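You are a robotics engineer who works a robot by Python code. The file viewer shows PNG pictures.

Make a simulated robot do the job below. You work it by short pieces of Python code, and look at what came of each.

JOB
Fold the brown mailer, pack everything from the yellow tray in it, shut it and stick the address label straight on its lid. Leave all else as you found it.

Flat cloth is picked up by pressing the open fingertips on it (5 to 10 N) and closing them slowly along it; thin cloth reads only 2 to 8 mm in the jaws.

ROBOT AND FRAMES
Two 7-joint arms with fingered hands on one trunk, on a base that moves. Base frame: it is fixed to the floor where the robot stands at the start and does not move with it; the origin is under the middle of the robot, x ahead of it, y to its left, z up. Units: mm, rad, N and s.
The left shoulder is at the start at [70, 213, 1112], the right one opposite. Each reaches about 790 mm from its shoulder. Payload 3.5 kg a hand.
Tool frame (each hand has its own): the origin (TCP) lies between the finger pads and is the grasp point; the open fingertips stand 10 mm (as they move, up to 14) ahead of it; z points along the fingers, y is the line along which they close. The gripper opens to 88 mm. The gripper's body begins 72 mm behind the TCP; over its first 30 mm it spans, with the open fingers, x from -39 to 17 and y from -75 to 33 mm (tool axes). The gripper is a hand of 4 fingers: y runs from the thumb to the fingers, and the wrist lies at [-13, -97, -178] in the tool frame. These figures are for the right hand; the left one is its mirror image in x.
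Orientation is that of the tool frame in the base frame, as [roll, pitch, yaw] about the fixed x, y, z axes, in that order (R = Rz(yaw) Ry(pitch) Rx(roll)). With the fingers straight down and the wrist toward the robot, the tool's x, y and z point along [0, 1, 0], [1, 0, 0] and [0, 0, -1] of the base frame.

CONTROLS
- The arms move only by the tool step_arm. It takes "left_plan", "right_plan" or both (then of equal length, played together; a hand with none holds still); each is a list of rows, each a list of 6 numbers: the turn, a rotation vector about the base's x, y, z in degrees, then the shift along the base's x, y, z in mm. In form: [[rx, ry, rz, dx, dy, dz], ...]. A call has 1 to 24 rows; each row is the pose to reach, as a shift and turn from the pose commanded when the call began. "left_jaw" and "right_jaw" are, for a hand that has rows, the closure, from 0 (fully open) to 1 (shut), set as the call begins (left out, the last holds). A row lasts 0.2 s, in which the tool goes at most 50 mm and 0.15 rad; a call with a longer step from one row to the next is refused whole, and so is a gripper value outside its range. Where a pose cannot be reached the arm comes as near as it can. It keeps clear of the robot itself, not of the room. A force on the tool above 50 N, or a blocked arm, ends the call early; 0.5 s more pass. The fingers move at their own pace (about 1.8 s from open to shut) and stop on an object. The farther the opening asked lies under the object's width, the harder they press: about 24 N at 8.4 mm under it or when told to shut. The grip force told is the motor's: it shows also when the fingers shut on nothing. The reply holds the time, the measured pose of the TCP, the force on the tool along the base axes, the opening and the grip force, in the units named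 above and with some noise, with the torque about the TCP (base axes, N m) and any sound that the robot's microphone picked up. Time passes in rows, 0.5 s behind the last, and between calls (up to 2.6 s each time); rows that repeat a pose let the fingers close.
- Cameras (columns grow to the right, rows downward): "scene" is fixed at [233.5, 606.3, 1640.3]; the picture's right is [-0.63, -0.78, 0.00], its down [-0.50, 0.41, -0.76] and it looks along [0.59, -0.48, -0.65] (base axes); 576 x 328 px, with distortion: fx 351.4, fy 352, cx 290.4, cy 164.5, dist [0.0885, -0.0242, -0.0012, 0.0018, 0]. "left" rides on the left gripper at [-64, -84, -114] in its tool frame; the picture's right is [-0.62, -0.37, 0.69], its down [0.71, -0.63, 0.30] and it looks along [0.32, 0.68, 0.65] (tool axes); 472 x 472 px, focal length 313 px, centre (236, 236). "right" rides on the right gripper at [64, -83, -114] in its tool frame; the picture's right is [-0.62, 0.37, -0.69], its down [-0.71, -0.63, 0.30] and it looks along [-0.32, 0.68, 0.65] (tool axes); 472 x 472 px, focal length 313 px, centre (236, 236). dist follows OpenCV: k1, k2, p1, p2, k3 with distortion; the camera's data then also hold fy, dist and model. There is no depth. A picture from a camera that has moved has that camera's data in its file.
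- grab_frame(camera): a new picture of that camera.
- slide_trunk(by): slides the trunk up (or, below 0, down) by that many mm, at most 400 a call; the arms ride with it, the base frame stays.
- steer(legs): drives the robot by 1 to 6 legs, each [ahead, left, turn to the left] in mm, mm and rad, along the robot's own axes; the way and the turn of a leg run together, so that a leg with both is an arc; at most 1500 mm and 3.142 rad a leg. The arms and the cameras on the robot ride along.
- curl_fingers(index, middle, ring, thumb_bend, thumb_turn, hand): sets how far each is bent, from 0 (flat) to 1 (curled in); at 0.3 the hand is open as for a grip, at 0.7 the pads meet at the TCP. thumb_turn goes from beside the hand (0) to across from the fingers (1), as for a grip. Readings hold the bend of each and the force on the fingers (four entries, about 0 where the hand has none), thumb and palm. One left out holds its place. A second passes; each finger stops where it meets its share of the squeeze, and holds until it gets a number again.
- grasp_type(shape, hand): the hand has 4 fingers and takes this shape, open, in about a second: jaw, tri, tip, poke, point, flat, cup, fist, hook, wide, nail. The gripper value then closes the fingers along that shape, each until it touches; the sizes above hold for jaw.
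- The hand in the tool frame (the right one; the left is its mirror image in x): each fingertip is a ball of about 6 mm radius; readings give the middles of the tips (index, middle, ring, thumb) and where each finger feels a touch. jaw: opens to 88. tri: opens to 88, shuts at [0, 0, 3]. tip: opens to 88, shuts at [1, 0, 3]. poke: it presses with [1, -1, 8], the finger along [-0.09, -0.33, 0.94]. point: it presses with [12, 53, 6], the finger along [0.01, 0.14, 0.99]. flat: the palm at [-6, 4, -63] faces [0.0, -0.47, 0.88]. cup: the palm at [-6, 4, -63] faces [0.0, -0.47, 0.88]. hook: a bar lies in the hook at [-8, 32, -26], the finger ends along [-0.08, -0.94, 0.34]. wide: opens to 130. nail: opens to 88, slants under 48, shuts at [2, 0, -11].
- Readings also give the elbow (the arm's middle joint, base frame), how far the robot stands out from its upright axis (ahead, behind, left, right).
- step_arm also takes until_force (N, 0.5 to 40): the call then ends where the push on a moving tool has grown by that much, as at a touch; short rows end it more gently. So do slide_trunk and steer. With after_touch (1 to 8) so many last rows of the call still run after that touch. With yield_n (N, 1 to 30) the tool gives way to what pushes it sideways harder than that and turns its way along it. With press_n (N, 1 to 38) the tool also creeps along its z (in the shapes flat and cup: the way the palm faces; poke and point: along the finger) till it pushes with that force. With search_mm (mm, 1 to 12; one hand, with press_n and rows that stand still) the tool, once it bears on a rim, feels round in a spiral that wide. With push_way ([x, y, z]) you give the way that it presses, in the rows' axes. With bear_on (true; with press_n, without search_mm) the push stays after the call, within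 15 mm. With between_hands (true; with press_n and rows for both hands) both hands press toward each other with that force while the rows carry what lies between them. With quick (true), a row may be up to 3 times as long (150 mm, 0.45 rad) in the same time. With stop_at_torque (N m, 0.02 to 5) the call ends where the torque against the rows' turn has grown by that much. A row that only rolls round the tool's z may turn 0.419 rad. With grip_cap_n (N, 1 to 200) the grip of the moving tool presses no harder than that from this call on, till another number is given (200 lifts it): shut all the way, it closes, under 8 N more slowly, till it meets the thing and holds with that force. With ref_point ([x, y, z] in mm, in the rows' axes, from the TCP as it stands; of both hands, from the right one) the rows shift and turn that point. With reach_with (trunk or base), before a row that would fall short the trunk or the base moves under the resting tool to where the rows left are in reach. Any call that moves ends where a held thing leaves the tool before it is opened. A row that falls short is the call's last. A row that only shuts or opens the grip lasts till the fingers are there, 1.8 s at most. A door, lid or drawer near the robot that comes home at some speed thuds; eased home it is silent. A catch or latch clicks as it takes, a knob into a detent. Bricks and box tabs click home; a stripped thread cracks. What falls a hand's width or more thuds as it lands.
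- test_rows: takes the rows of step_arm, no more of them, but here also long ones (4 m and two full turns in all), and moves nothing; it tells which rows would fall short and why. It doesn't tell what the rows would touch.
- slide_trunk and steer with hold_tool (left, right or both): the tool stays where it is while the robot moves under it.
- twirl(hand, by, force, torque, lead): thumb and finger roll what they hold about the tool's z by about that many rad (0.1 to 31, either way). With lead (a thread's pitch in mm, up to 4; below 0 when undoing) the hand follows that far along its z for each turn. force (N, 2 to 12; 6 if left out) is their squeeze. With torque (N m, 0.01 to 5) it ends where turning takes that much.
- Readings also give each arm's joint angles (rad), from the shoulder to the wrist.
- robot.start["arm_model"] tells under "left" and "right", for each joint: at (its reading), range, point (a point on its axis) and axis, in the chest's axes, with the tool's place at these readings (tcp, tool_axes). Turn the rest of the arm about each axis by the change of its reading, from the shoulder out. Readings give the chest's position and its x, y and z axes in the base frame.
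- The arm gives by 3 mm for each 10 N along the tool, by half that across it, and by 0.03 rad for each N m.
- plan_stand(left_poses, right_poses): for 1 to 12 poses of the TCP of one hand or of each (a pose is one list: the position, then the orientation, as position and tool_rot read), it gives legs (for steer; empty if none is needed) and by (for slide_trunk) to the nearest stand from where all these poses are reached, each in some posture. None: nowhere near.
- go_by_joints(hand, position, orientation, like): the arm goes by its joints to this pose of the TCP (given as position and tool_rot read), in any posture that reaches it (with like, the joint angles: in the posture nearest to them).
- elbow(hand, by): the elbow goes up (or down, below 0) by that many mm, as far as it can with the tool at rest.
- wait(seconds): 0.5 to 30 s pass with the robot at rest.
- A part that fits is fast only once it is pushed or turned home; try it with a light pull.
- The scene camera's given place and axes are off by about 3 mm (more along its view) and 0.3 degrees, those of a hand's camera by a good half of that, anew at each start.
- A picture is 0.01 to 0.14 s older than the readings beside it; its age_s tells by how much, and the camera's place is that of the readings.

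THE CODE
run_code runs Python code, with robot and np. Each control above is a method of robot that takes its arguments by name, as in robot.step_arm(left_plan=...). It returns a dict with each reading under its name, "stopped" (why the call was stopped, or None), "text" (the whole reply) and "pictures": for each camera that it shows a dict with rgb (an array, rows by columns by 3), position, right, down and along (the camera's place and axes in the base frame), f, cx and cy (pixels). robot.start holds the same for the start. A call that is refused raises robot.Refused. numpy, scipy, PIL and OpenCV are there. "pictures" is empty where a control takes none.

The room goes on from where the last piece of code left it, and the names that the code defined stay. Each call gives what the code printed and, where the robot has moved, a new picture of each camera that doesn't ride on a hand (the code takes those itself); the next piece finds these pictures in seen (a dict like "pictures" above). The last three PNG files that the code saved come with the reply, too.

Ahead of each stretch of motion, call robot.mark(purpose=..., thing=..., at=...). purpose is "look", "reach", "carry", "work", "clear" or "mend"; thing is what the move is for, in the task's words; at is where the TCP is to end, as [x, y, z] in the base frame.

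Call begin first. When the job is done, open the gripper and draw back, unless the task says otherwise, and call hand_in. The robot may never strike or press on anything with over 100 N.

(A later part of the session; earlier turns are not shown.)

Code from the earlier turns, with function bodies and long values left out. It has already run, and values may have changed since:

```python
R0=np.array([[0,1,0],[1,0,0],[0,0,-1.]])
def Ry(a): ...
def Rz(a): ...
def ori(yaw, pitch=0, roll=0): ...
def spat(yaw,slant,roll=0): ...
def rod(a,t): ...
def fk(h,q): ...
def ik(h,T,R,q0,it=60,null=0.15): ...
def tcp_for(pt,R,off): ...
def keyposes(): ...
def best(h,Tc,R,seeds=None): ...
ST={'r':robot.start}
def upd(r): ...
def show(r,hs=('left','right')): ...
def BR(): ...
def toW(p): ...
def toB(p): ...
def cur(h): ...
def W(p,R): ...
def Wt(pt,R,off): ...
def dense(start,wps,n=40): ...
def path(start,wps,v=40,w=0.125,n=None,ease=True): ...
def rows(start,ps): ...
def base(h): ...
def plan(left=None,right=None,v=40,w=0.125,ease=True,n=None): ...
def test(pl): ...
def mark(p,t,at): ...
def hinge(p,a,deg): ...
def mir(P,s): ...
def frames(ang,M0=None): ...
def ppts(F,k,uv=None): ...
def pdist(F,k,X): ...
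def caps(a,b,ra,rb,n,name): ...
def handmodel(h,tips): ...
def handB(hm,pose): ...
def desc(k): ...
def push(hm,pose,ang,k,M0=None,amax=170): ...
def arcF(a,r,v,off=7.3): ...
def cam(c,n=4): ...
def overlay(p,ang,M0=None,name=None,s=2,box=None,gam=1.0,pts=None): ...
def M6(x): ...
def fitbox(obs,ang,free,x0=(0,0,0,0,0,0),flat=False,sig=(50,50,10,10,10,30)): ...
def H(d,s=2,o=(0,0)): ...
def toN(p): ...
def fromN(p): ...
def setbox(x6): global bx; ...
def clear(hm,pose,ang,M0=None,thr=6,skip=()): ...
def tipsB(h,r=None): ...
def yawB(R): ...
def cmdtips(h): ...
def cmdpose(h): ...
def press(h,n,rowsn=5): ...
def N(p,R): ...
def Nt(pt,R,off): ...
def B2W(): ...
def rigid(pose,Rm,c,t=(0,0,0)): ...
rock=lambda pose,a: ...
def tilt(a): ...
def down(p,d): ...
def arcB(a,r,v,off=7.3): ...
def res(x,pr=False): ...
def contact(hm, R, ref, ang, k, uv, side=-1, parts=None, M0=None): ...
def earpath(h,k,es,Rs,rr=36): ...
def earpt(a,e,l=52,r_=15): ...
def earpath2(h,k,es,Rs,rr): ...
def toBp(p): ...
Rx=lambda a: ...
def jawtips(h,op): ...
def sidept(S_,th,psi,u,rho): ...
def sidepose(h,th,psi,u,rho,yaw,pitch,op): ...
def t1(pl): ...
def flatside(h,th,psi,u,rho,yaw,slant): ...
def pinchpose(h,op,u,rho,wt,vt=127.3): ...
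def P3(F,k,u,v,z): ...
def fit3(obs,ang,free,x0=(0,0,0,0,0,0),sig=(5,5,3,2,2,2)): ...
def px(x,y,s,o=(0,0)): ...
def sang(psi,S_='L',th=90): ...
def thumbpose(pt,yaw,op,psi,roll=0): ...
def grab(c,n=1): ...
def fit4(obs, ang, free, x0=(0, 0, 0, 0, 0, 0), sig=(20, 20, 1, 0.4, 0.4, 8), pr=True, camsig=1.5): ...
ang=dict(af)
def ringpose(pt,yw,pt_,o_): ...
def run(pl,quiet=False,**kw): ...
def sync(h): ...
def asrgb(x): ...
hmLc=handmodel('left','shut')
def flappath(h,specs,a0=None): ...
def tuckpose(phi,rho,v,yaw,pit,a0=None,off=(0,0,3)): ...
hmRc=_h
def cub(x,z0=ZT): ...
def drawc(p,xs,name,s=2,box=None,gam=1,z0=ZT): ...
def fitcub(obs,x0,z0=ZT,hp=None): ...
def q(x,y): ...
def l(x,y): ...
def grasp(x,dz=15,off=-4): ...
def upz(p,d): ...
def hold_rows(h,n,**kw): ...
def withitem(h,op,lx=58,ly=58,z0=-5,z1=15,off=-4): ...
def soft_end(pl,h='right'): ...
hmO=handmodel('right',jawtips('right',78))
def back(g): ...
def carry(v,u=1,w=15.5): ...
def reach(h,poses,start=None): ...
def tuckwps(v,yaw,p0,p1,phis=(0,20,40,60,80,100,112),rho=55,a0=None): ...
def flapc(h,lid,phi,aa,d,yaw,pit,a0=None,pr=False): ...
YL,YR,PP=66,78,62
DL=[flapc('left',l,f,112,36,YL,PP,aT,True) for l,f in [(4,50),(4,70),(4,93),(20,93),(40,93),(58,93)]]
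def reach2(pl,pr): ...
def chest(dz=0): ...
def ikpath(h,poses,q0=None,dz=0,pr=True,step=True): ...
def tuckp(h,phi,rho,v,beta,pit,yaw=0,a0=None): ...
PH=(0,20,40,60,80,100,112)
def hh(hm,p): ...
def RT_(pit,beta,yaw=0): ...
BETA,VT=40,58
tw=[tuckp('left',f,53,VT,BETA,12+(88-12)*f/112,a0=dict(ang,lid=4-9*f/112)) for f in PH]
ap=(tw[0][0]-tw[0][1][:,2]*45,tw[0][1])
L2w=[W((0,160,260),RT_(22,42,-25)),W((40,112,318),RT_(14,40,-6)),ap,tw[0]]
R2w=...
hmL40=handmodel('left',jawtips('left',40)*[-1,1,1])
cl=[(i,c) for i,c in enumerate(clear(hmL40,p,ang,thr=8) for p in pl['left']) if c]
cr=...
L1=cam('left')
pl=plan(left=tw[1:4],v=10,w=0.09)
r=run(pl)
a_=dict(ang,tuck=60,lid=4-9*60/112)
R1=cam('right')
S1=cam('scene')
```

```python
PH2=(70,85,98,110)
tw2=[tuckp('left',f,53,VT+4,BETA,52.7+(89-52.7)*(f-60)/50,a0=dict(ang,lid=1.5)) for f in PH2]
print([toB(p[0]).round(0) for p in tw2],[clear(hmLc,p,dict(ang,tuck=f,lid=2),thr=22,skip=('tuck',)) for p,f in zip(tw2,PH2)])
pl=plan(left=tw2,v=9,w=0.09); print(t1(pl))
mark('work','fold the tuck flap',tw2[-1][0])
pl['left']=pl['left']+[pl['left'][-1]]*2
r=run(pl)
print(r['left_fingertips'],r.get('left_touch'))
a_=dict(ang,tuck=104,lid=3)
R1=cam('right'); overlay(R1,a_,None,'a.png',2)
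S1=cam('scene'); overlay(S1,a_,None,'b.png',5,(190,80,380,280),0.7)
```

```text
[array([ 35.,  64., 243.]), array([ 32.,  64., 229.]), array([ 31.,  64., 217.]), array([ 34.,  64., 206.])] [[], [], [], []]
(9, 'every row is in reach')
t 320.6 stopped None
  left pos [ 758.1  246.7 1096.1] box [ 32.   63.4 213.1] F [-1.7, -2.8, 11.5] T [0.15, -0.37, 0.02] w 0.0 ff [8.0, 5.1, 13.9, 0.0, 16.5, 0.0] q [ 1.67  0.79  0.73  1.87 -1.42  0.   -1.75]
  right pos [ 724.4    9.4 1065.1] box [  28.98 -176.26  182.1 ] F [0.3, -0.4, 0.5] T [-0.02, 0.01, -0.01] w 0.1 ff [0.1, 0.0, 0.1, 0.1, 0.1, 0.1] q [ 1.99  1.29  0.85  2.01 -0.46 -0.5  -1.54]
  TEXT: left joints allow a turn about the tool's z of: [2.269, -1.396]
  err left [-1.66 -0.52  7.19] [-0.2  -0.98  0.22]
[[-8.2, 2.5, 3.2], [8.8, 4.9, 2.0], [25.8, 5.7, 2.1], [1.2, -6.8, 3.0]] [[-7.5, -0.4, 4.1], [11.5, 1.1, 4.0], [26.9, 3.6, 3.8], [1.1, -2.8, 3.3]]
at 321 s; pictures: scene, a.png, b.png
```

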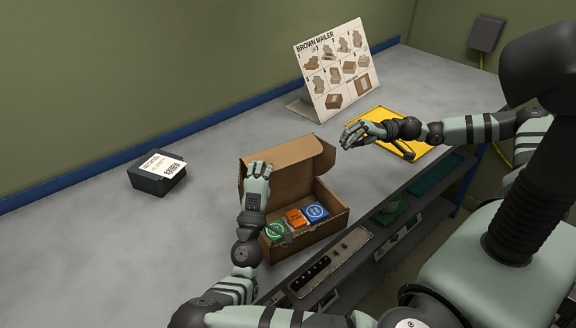

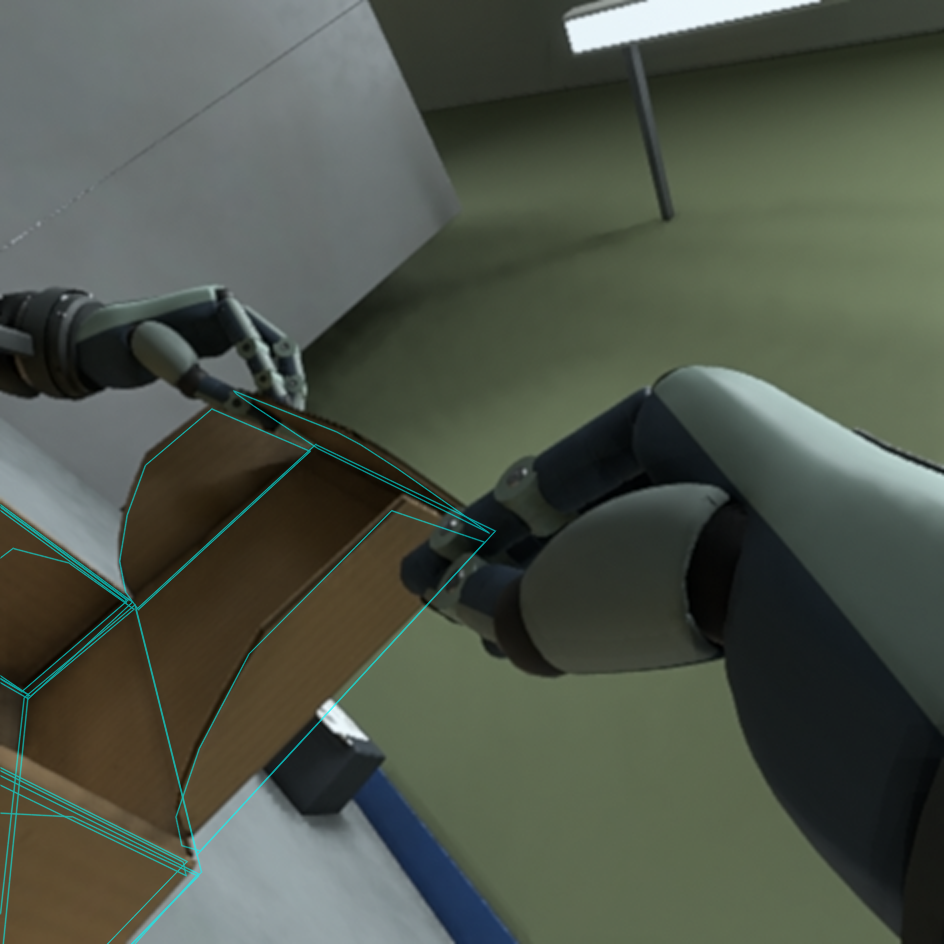

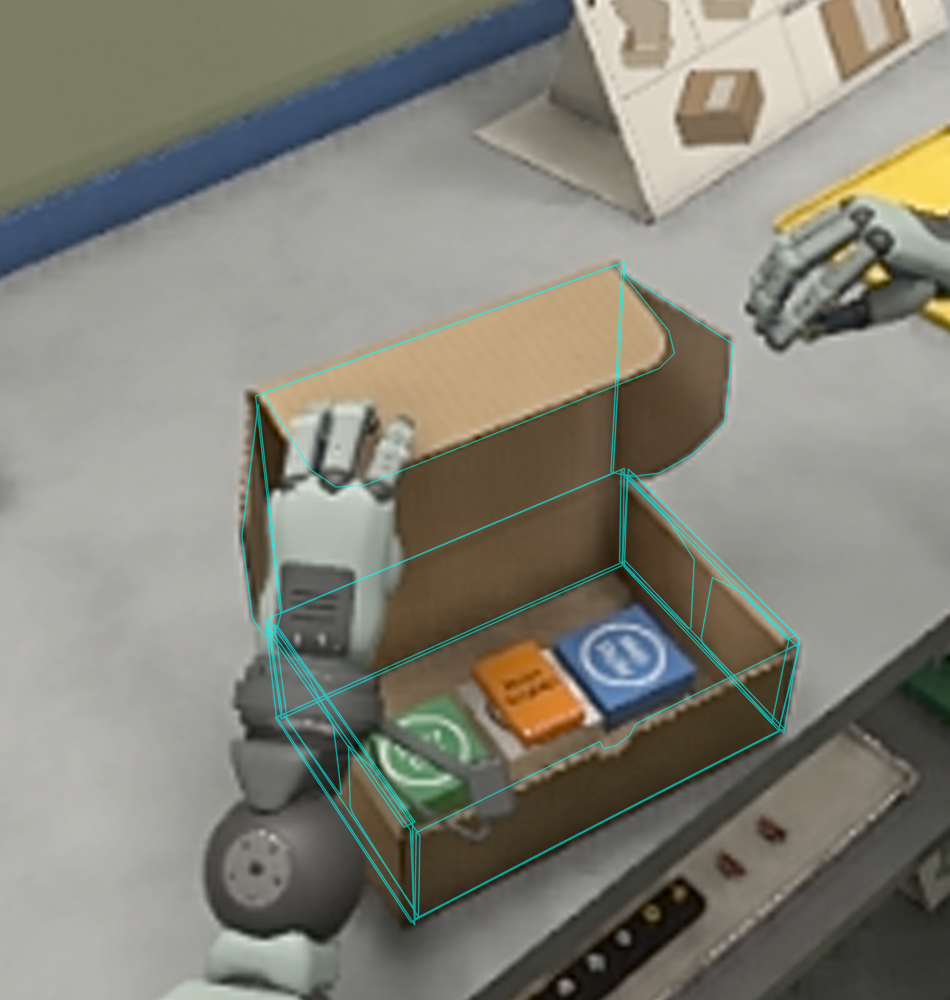

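```python
ang.update(lid=3,tuck=54)
wl=[W((27,68,228),RT_(84,42)),W((12,82,243),RT_(78,44,-3)),W((-12,125,238),Rz(-20)@Ry(-72)@Rx(-38)@R0)]
pl=plan(left=wl,v=16,w=0.1)
hmL44=handmodel('left',jawtips('left',44)*[-1,1,1])
for p in pl['left']: print(toB(p[0]).round(0),clear(hmL44,p,ang,thr=10))
nxt=[W((-8,165,215),ori(-60,64,-8)),W((22,178,190),ori(-65,62)),flapc('left',3,44,112,36,YL,PP)]
for p in path(wl[-1],nxt,v=30): print(toB(p[0]).round(0),clear(hmL44,p,ang,thr=10),clear(hmLc,p,ang,thr=10))
print(reach('left',wl+nxt+DL[1:]))
```

```text
[ 32.  65. 214.] ['tuck:index 3@(345,65)']
[ 28.  68. 227.] ['tuck:index -6@(355,67)']
[ 20.  73. 238.] ['tuck:index -6@(369,75)']
[ 12.  83. 243.] ['tuck:index -1@(374,81)']
[  4.  94. 243.] ['tuck:index 6@(379,92)']
[ -3. 107. 242.] []
[ -9. 119. 239.] []
[-12. 125. 238.] []
[-13. 136. 234.] [] []
[-12. 155. 224.] [] []
[ -3. 169. 208.] [] []
[ 14. 176. 194.] [] []
[ 37. 172. 186.] [] []
[ 56. 155. 183.] ['dustL:middle -0@(282,144)'] []
[ 64. 146. 182.] ['dustL:middle -3@(282,133)'] ['dustL:index 7@(264,142)']
every row is in reach
at 321 s; pictures: scene
```

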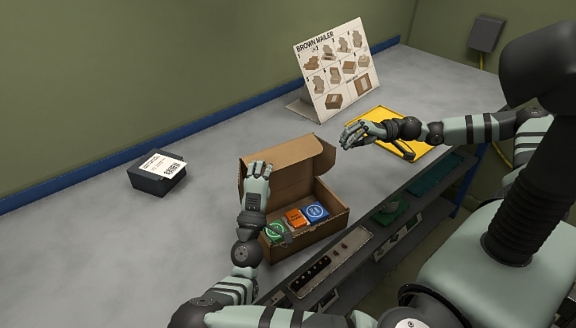

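```python
wl=[W((29,66,230),RT_(84,42)),W((17,78,247),RT_(78,44,-3)),W((-12,125,240),Rz(-20)@Ry(-72)@Rx(-38)@R0)]
pl=plan(left=wl,v=16,w=0.1)
mark('clear','tuck flap',wl[-1][0])
r=run(pl,left_jaw=0.5,grip_cap_n=200)
R1=cam('right'); overlay(R1,ang,None,'a.png',2)
S1=cam('scene'); overlay(S1,ang,None,'b.png',5,(190,80,380,280),0.7)
L1=cam('left'); overlay(L1,ang,None,'c.png',2)
```

```text
t 323.4 stopped None
  left pos [ 723.   312.6 1123.9] box [-11.26 124.26 240.9 ] F [0.9, -0.1, -0.5] T [-0.01, -0.02, 0.02] w 43.8 ff [0.0, 0.0, 0.1, 0.0, 0.1, 0.1] q [ 2.02  1.17  0.68  1.93 -0.92 -0.39 -1.19]
  right pos [ 725.5   12.4 1064. ] box [  29.69 -173.14  181.  ] F [0.7, -0.2, -0.9] T [0.02, 0.0, 0.0] w 0.1 ff [0.1, 0.0, 0.0, 0.0, 0.0, 0.0] q [ 1.98  1.29  0.85  2.01 -0.47 -0.5  -1.55]
  TEXT: left joints allow a turn about the tool's z of: [2.618, -5.061]
  err left [ 0.74 -0.74  0.9 ] [-0.09  0.25 -0.3 ]
at 323 s; pictures: scene, a.png, b.png, c.png
```

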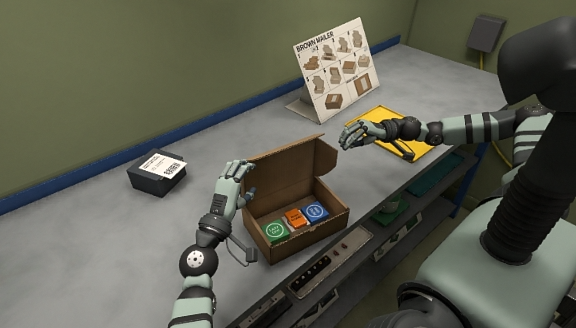

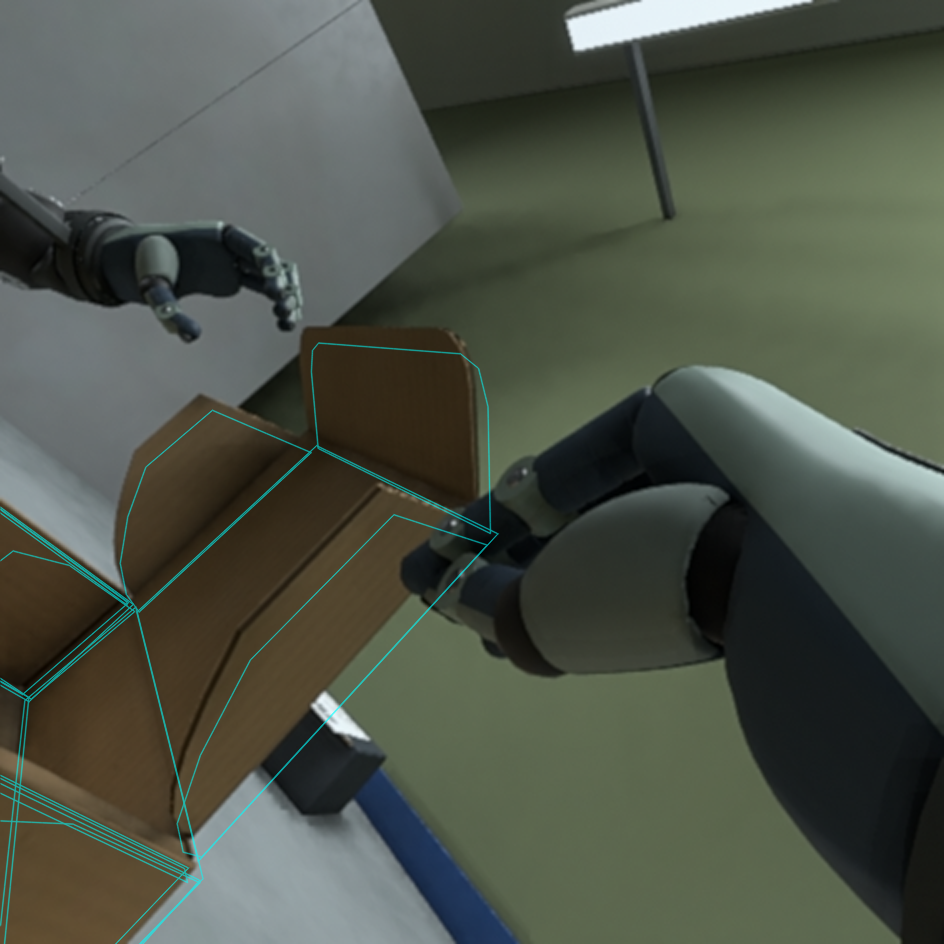

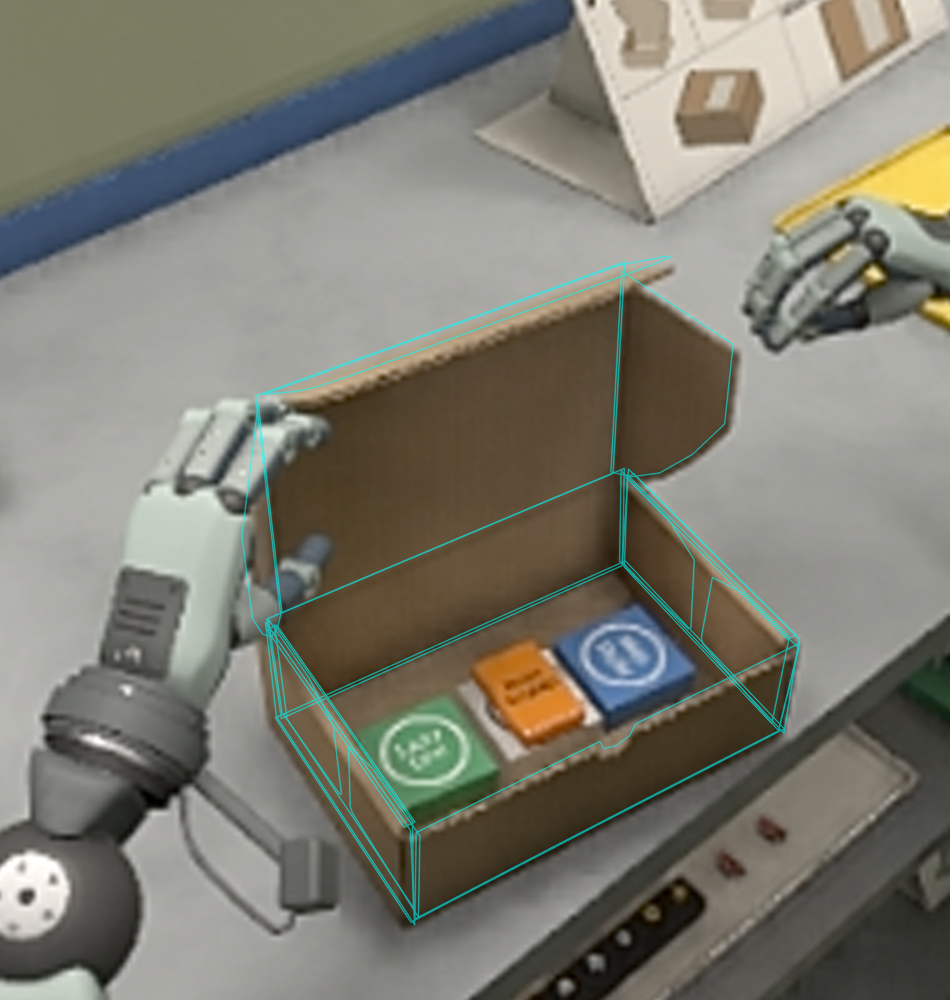

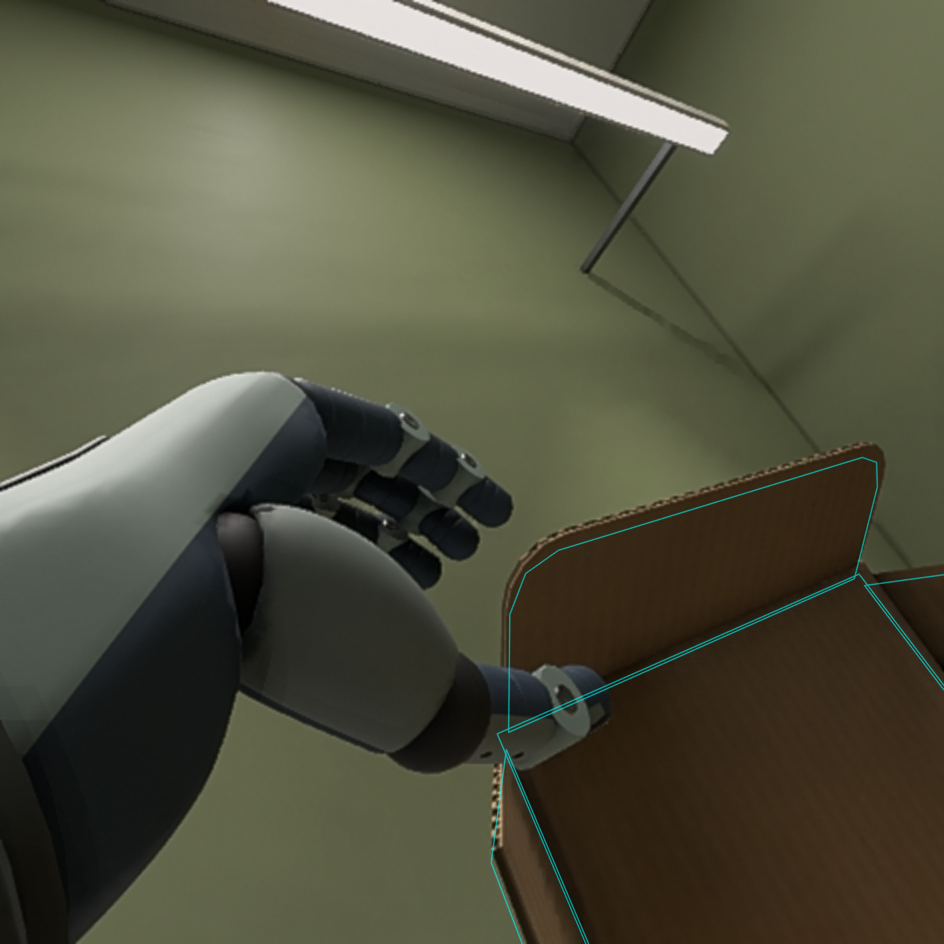

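```python
o=(190,80)
def q(x,y): return px(x,y,5,o)
obs=[(S1,('base',-78,119.3,-2.6),q(408,927)),(S1,('base',-79,119.3,74),q(399,838)),(S1,('base',-80,-119,74),q(801,637)),(S1,('dustR',269.7,-172.9,0),q(740,355)),
 (R1,('dustL',269.7,172.9,0),l(200,395)),(R1,('dustL',215.4,172.9,0),l(135,450)),(R1,('dustR',269.7,-172.9,-1.3),l(379,485)),(R1,('dustR',215.4,-172.9,-1.3),l(238,632)),
 (R1,(('tuck',369.5,84,0),('tuck',369.5,-84,0)),l(320,326)),(R1,(('tuck',369.5,84,0),('tuck',369.5,-84,0)),l(435,328)),(R1,(('tuck',310,102.7,0),('tuck',350,102.7,0)),l(301,360)),(R1,(('tuck',310,-102.7,-1.3),('tuck',350,-102.7,-1.3)),l(474,430)),
 (R1,('base',75.3,110.8,0),l(24,697)),
 (L1,('dustL',269.7,172.9,-1.3),l(497,850)),(L1,(('tuck',369.5,84,-1.3),('tuck',369.5,-84,-1.3)),l(600,522)),(L1,(('tuck',369.5,84,-1.3),('tuck',369.5,-84,-1.3)),l(840,451)),(L1,(('tuck',310,102.7,-1.3),('tuck',350,102.7,-1.3)),l(504,640)),(L1,(('tuck',310,-102.7,0),('tuck',350,-102.7,0)),l(878,500))]
x6,a2=fit4(obs,ang,['lid','dustR','dustL','tuck'],sig=(5,5,3,.4,.4,2))
overlay(R1,a2,M6(x6),'a.png',2); overlay(L1,a2,M6(x6),'c.png',2)
```

```text
('dustL', 215.4, 172.9, 0) [0.4 2.1]
   (('tuck', 310, 102.7, 0), ('tuck', 350, 102.7, 0)) [1.4]
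   ('base', 75.3, 110.8, 0) [ 0.1 -3.5]
pose [-3.9   3.05  4.07 -0.22 -0.09  0.01] {'lid': 4.8, 'dustR': 60.5, 'dustL': 60.5, 'tuck': 56.4} cam offs [[0.6, 0.1, 0.1], [-1.0, -0.0, 0.0], [0.0, 0.1, 0.5]]
at 323 s; pictures: a.png, c.png
```

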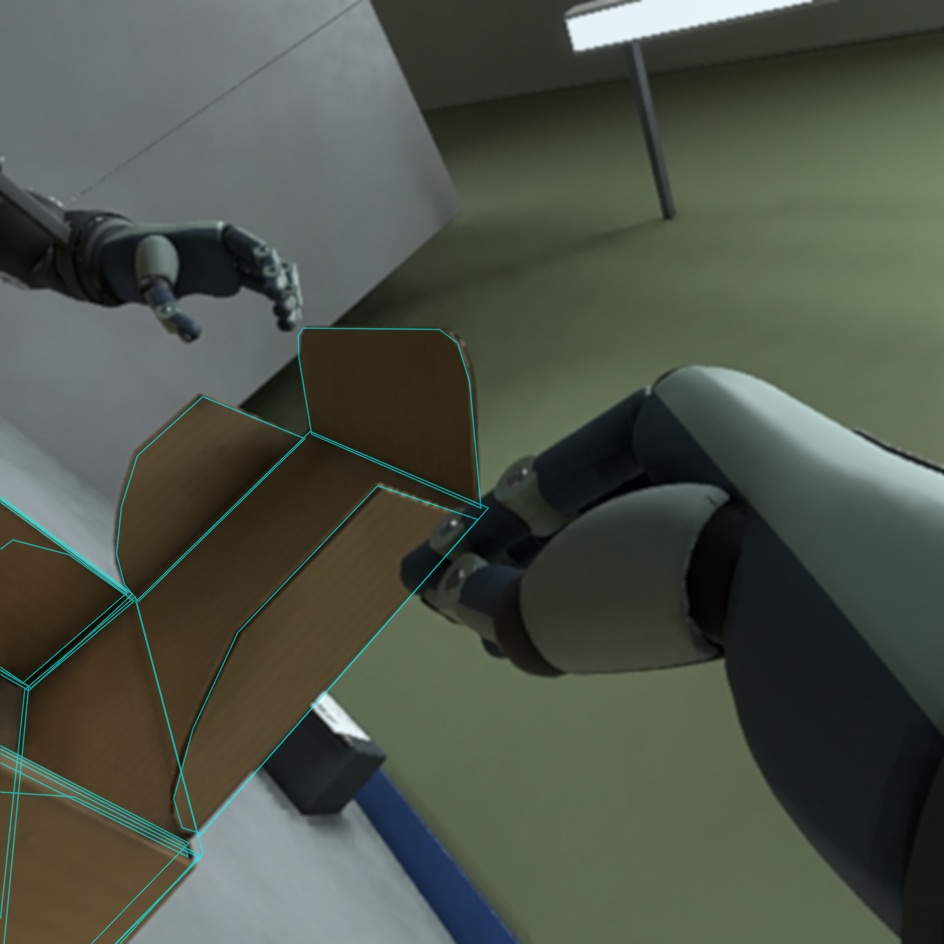

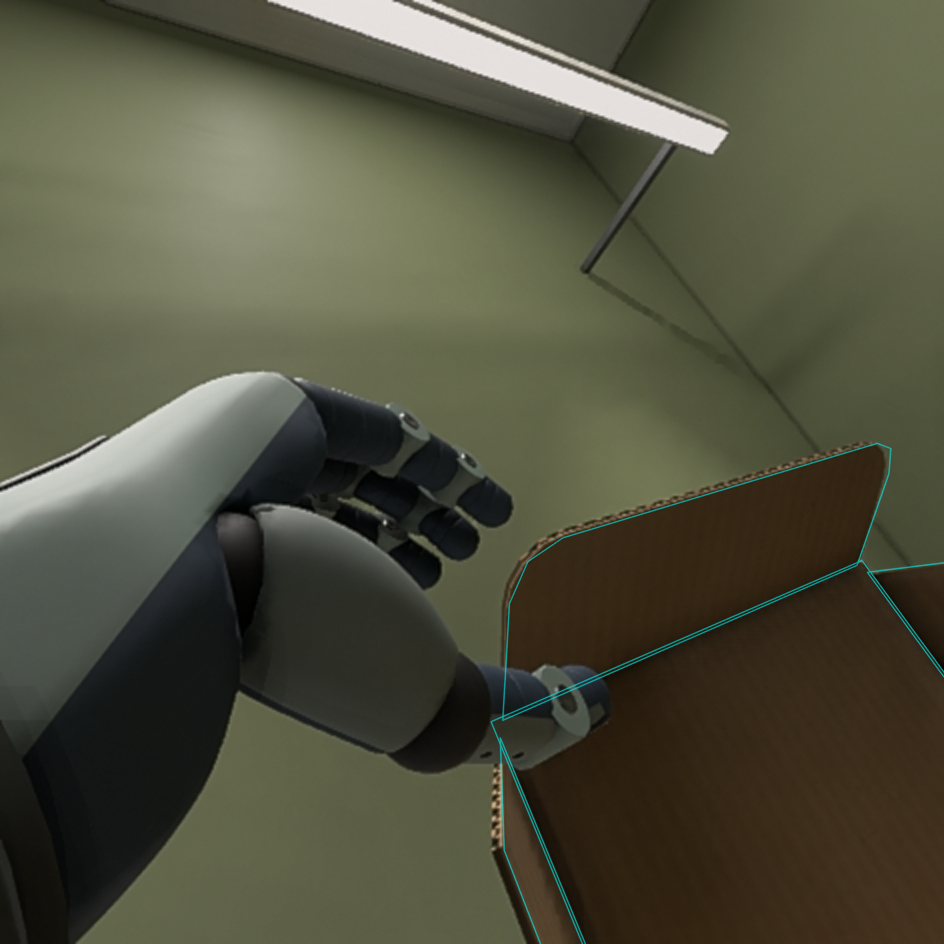

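```python
setbox([-2.5,2.5,0,0,0,0]); ang.update(lid=5,dustL=60,dustR=60,tuck=56)
UPZ=np.array([0,0,2.5])
def fc(h,lid,phi,aa=110,d=37):
    p=flapc(h,lid,phi,aa,d,YL if h=='left' else YR,PP); return p[0]+UPZ,p[1]
wl=[W((-8,165,215),ori(-60,64,-8)),W((20,178,190),ori(-65,62)),W((44,160,183),ori(-66,62))]
wr=[W((44,-160,183),ori(78,62))]
pl=plan(wl,wr,v=26,w=0.11)
print([(i,c) for i,c in enumerate(clear(hmL44,p,ang,thr=5) for p in pl['left']) if c],t1(pl))
mark('reach','dust flaps of the mailer',wl[-1][0])
r=run(pl,left_jaw=1.0,quiet=True); show(r)
assert r['stopped'] is None and r['left_gripper_width']<6
wl=[fc('left',5,f) for f in (58,75,100)]; wr=[fc('right',5,f) for f in (58,75,100)]
pl=plan(wl,wr,v=10); print([toB(p[0]).round(0) for p in wl+wr])
for h in pl: pl[h]=pl[h]+[pl[h][-1]]
mark('work','press both dust flaps inward',wl[-1][0])
r=run(pl); print(r.get('left_touch'),r.get('right_touch'))
a_=dict(ang,dustL=94,dustR=94)
R1=cam('right'); overlay(R1,a_,None,'a.png',2)
S1=cam('scene'); overlay(S1,a_,None,'b.png',5,(190,80,380,280),0.7)
L1=cam('left'); overlay(L1,a_,None,'c.png',2)
```

```text
blank in bench frame [ 8.57 34.96  0.  ] -10.55534486157042
[] (7, 'every row is in reach')
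t 326.2 stopped None
  left pos [ 780.9  345.  1064.6] box [ 44.51 161.32 181.6 ] F [0.5, 1.3, 0.0] T [-0.01, -0.01, 0.01] w 0.0 ff [0.0, 0.0, 0.0, 0.0, 0.1, 0.0] q [ 1.74  0.93  0.87  1.28 -1.07 -0.84 -0.99]
  right pos [ 738.7   24.9 1067.5] box [  43.68 -161.55  184.5 ] F [0.5, 0.0, 0.8] T [-0.01, 0.01, 0.01] w 0.1 ff [0.0, 0.1, 0.0, 0.0, 0.0, 0.0] q [ 1.92  1.22  0.87  1.97 -0.56 -0.47 -1.53]
  TEXT: left joints allow a turn about the tool's z of: [0.349, -5.76] | right joints allow a turn about the tool's z of: [5.061, -2.443]
[array([ 52., 141., 182.]), array([ 44., 131., 182.]), array([ 40., 114., 182.]), array([  53., -140.,  182.]), array([  46., -130.,  182.]), array([  41., -114.,  182.])]
t 327.9 stopped None
  left pos [ 770.3  300.2 1064.6] box [ 39.74 115.53 181.6 ] F [0.9, 2.3, 0.0] T [0.0, 0.01, 0.0] w 0.0 ff [0.0, 0.0, 0.0, 0.1, 0.0, 0.1] q [ 1.85  0.91  0.75  1.48 -0.99 -0.69 -1.14]
  right pos [ 744.5   73.1 1064.9] box [  43.25 -113.01  181.9 ] F [-0.3, -1.5, 1.4] T [0.0, 0.01, -0.01] w 0.1 ff [0.1, 0.1, 0.0, 0.1, 0.0, 0.0] q [ 1.88  1.08  0.89  1.98 -0.59 -0.33 -1.55]
  TEXT: left joints allow a turn about the tool's z of: [0.698, -5.411] | right joints allow a turn about the tool's z of: [5.061, -2.443]
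  err left [-0.41  1.36 -0.12] [ 0.11  0.15 -0.02]
  err right [1.81 0.62 0.17] [ 0.   -0.43  0.19]
None None
at 328 s; pictures: scene, a.png, b.png, c.png
```

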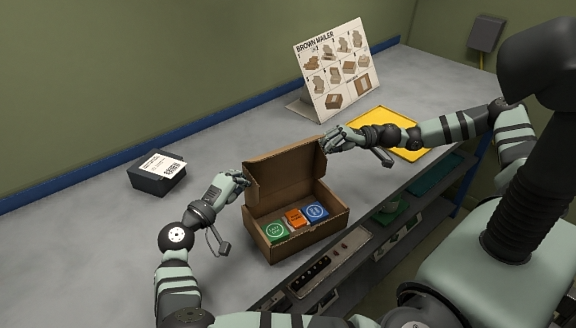

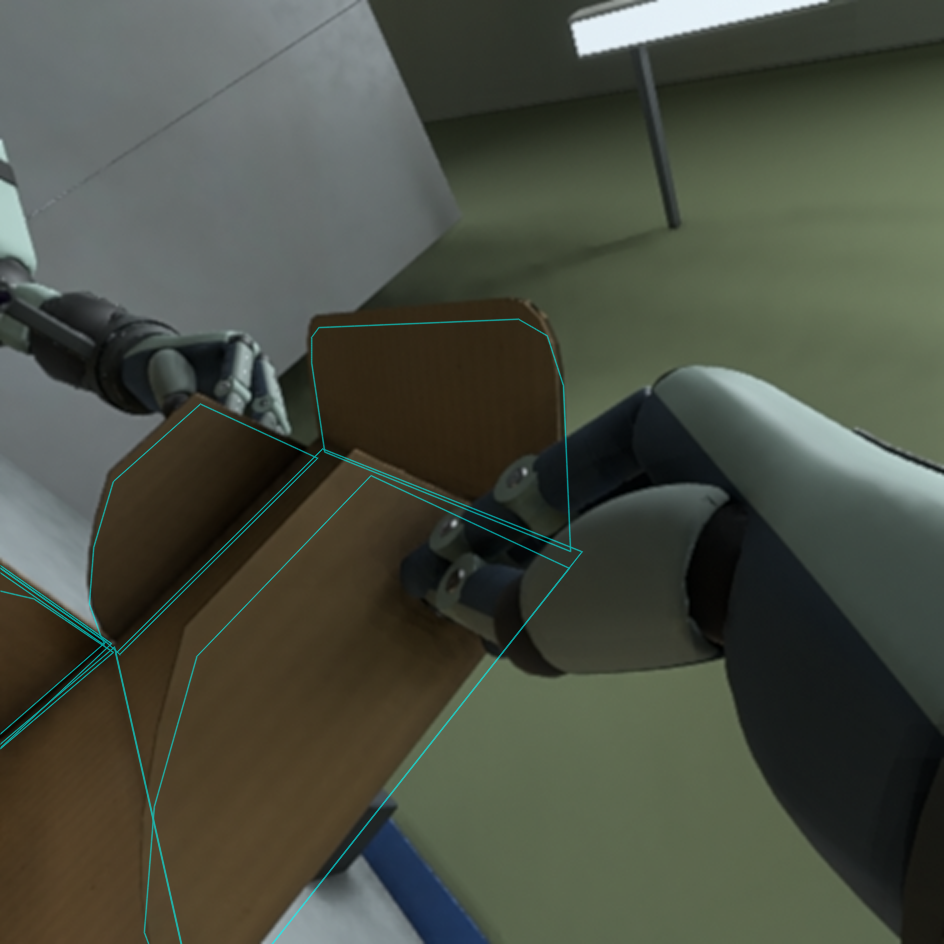

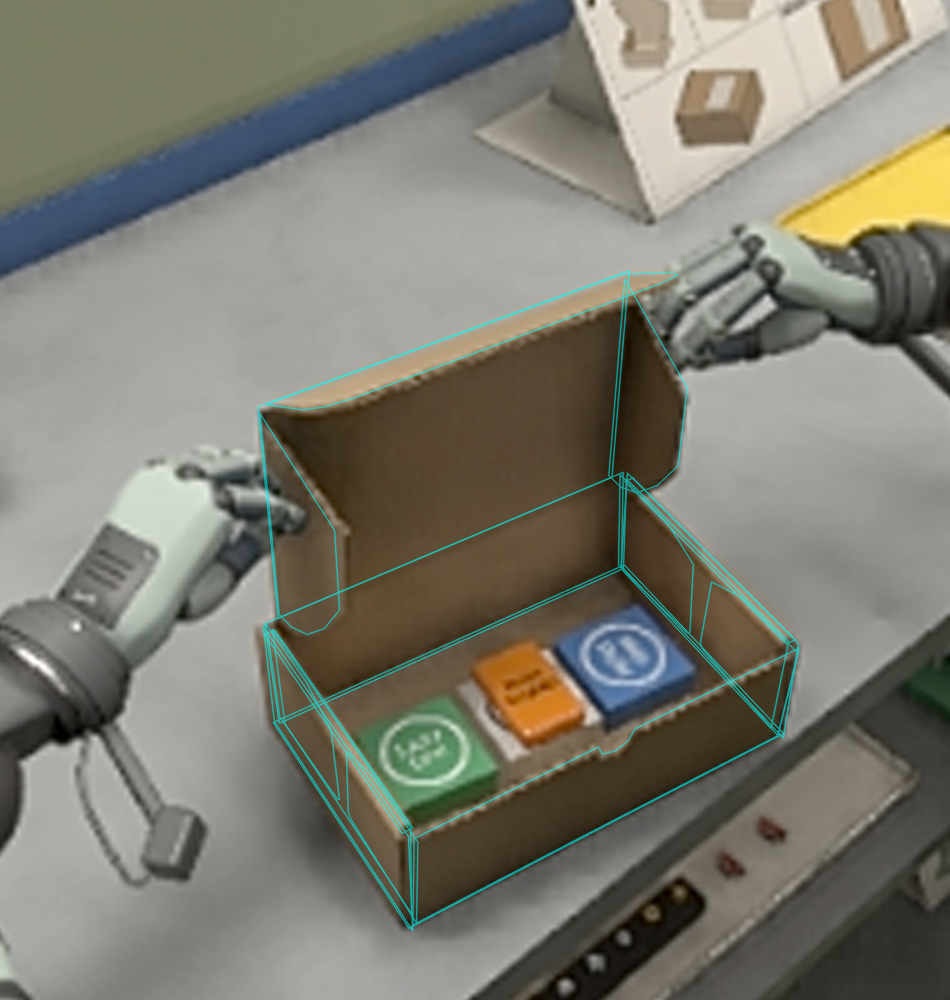

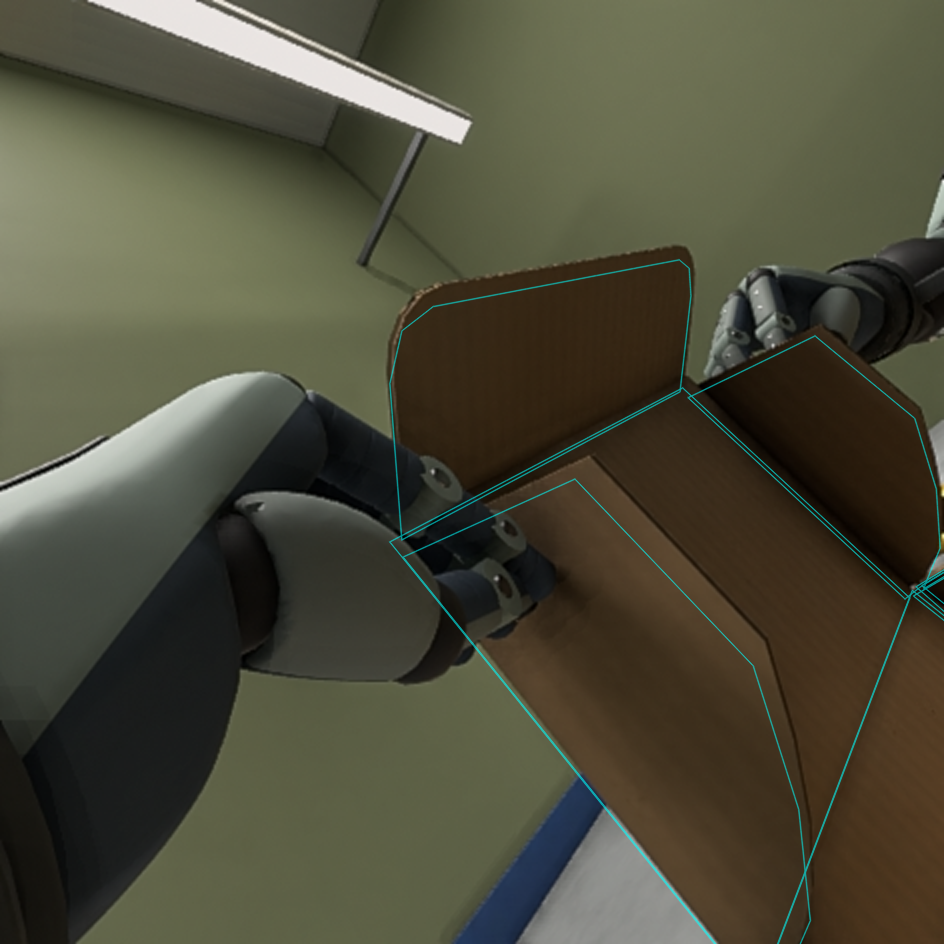

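```python
def fc2(h,lid,phi,aa=108,d=16):
    # index tip ball placed on the flap's outer face
    s=1 if h=='left' else -1; S_='L' if h=='left' else 'R'; a=dict(ang,lid=lid); a['dust'+S_]=phi; F=frames(a)
    p=(F['dust'+S_]@np.array([152.15+aa,s*(107.2+d),-2.6-5.5,1]))[:3]+UPZ
    return Wt(p,ori(-s*(YL if h=='left' else YR),PP),(-s*5,6,3))
for h,hm in (('left',hmLc),('right',hmRc)):
    print(h,'now',toB(cur(h)[0]).round(1),tipsB(h)[0].round(1))
    for lid,phi,d in [(5,58,37),(5,52,16),(5,75,16),(5,100,16),(30,100,16),(50,100,16),(68,100,16)]:
        p=fc2(h,lid,phi,d=d); print(lid,phi,toB(p[0]).round(0),clear(hm,(p[0]-UPZ,p[1]),dict(ang,lid=lid,dustL=max(phi,60),dustR=max(phi,60)),thr=7))
```

```text
left now [ 39.7 115.5 181.6] [ 37.1 111.  181.3]
5 58 [ 53. 140. 180.] ['dustL:index 1@(260,144)']
5 52 [ 72. 129. 180.] ['dustL:index 2@(260,122)']
5 75 [ 67. 125. 180.] ['dustL:index -1@(260,123)']
5 100 [ 64. 118. 180.] ['lid:middle 4@(260,117)', 'dustL:index -1@(260,123)']
30 100 [ 20. 118. 162.] ['lid:middle 4@(254,117)', 'dustL:index -1@(260,123)']
50 100 [ -6. 118. 135.] ['lid:middle 5@(255,118)', 'dustL:index -0@(260,123)']
68 100 [-21. 118. 104.] ['lid:index 5@(269,117)', 'dustL:index -0@(260,123)']
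right now [  43.3 -113.   181.9] [  38.9 -109.5  180.2]
5 58 [  54. -139.  180.] ['dustR:index 1@(260,-144)']
5 52 [  74. -129.  180.] ['dustR:index 2@(260,-122)']
5 75 [  68. -124.  180.] ['dustR:index -0@(260,-123)']
5 100 [  65. -118.  180.] ['lid:middle 1@(260,-114)', 'dustR:index -0@(260,-123)']
30 100 [  22. -118.  162.] ['lid:middle 2@(254,-114)', 'dustR:index -0@(260,-123)']
50 100 [  -5. -118.  135.] ['lid:middle 2@(254,-115)', 'dustR:index -1@(260,-123)']
68 100 [ -20. -118.  104.] ['lid:middle 3@(253,-117)', 'dustR:index -0@(260,-123)']
at 328 s; pictures: none, as the robot has not moved
```

```python
r=ST['r']
for h in ('left','right'): print(h,r[h+'_fingertips'],r[h+'_bend'],r[h+'_grasp_force'],tipsB(h).round(1).tolist())
def l(x,y): return px(x,y,2)
obs=[(S1,('base',-78,119.3,-2.6),q(408,927)),(S1,('base',-79,119.3,74),q(399,838)),(S1,('base',-80,-119,74),q(801,637)),(S1,('dustR',269.7,-172.9,0),q(688,390)),(S1,('dustL',269.7,172.9,0),q(346,528)),
 (R1,('dustL',269.7,172.9,0),l(197,395)),(R1,('dustL',215.4,172.9,0),l(108,472)),(R1,('dustR',269.7,-172.9,-2.6),l(355,450)),(R1,('dustR',215.4,-172.9,-2.6),l(184,627)),
 (R1,(('tuck',369.5,84,0),('tuck',369.5,-84,0)),l(330,313)),(R1,(('tuck',369.5,84,0),('tuck',369.5,-84,0)),l(500,299)),(R1,(('tuck',310,102.7,0),('tuck',350,102.7,0)),l(308,345)),(R1,(('tuck',310,-102.7,-1.3),('tuck',350,-102.7,-1.3)),l(566,400)),
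 (L1,('dustL',269.7,172.9,-2.6),l(592,457)),(L1,('dustL',215.4,172.9,-2.6),l(765,640)),(L1,('dustR',269.7,-172.9,0),l(820,326)),(L1,('dustR',215.4,-172.9,0),l(920,408)),(L1,(('tuck',369.5,84,-1.3),('tuck',369.5,-84,-1.3)),l(450,282)),(L1,(('tuck',369.5,84,-1.3),('tuck',369.5,-84,-1.3)),l(660,248)),(L1,(('tuck',310,102.7,-1.3),('tuck',350,102.7,-1.3)),l(391,400)),(L1,(('tuck',310,-102.7,0),('tuck',350,-102.7,0)),l(691,320))]
x6,a2=fit4(obs,dict(ang,dustL=96,dustR=96),['lid','dustR','dustL','tuck'],sig=(5,5,4,.4,.4,2))
```

```text
left [[-4.2, 1.2, 2.8], [10.1, 1.4, 2.9], [23.1, 1.2, 1.2], [2.3, 1.7, -0.3]] [0.71, 0.72, 0.71, 0.71, 1.0] 23.9 [[37.1, 111.0, 181.3], [50.3, 116.7, 181.4], [61.5, 123.4, 182.0], [42.1, 116.0, 183.2]]
right [[5.0, -0.3, 3.0], [-8.6, 3.1, 2.4], [-23.1, 3.0, 0.8], [-2.4, 1.7, 0.3]] [0.71, 0.71, 0.71, 0.72, 1.0] 24.4 [[38.9, -109.5, 180.2], [52.4, -111.3, 183.6], [66.3, -115.7, 184.3], [45.8, -112.5, 183.3]]
pose [-3.61 -0.07  2.66 -0.02  0.07 -0.24] {'lid': 5.7, 'dustR': 97.8, 'dustL': 98.6, 'tuck': 53.4} cam offs [[1.6, 0.2, 0.6], [-1.0, 1.4, 0.2], [-0.5, -1.6, -0.4]]
at 328 s; pictures: none, as the robot has not moved
```

```python
TL=np.array(r['left_fingertips'][0]); TR=np.array(r['right_fingertips'][0]); VC=0.75
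ERR={h:(cur(h)[0]-base(h)[0]) for h in ('left','right')}
ERR['left']=ERR['left']*0.5; ERR['right']=ERR['right']*0.7
def tp(h,u,v,w,yaw=None):
    s=1 if h=='left' else -1; p=Wt((u,VC+s*v,w),ori(-s*(yaw or (66 if h=='left' else 73)),62),TL if h=='left' else TR); return p[0]-ERR[h],p[1]
pts=[(44,131,181),(59,127,181),(57.5,112.2,181)]
pl=plan([tp('left',*p) for p in pts],[tp('right',*p) for p in pts],v=11,ease=False)
for h in pl: pl[h]=pl[h]+[pl[h][-1]]*2
print([toB(p[0]).round(0) for p in pl['left']])
mark('work','press both dust flaps inward near their creases',pl['left'][-1][0])
r=run(pl)
for h in ('left','right'): print(h,tipsB(h).round(1).tolist(),np.array(r[h+'_ft_force'])@BR())
M0=M6([-3.6,0,2.7,0,0,0]); a_=dict(ang,dustL=98,dustR=98,lid=5.7,tuck=53.4)
R1=cam('right'); overlay(R1,a_,M0,'a.png',2)
S1=cam('scene'); overlay(S1,a_,None,'b.png',5,(190,80,380,280),0.7)
L1=cam('left'); overlay(L1,a_,M0,'c.png',2)
```

```text
[array([ 40., 123., 182.]), array([ 43., 132., 181.]), array([ 50., 135., 181.]), array([ 59., 134., 181.]), array([ 62., 126., 181.]), array([ 60., 117., 181.]), array([ 60., 117., 181.]), array([ 60., 117., 181.])]
t 329.6 stopped None
  left pos [ 790.3  300.1 1062.7] box [ 59.59 117.99 179.7 ] F [0.9, 2.7, 1.2] T [0.0, 0.01, 0.0] w 0.0 ff [0.0, 0.0, 0.0, 0.0, 0.0, 0.0] q [ 1.78  0.85  0.81  1.35 -1.02 -0.72 -1.07]
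  right pos [ 760.3   67.1 1065.9] box [  59.69 -116.93  182.9 ] F [-1.2, -2.7, 0.7] T [-0.01, 0.02, 0.01] w 0.1 ff [0.1, 0.0, 0.0, 0.0, 0.0, 0.0] q [ 1.89  1.08  0.88  1.98 -0.59 -0.24 -1.56]
  TEXT: left joints allow a turn about the tool's z of: [0.524, -5.585] | right joints allow a turn about the tool's z of: [4.887, -2.618]
  err left [-0.72  1.24 -1.62] [ 0.11  0.15 -0.02]
  err right [-0.59 -1.19  0.35] [-0.02 -0.24 -0.02]
left [[57.0, 113.5, 179.4], [70.1, 119.2, 179.5], [81.4, 125.9, 180.1], [61.9, 118.4, 181.3]] [0.55 2.79 1.2 ]
right [[55.3, -114.5, 181.2], [69.0, -116.0, 184.6], [82.4, -121.7, 185.3], [62.3, -116.6, 184.3]] [-0.84 -2.83  0.7 ]
at 330 s; pictures: scene, a.png, b.png, c.png
```

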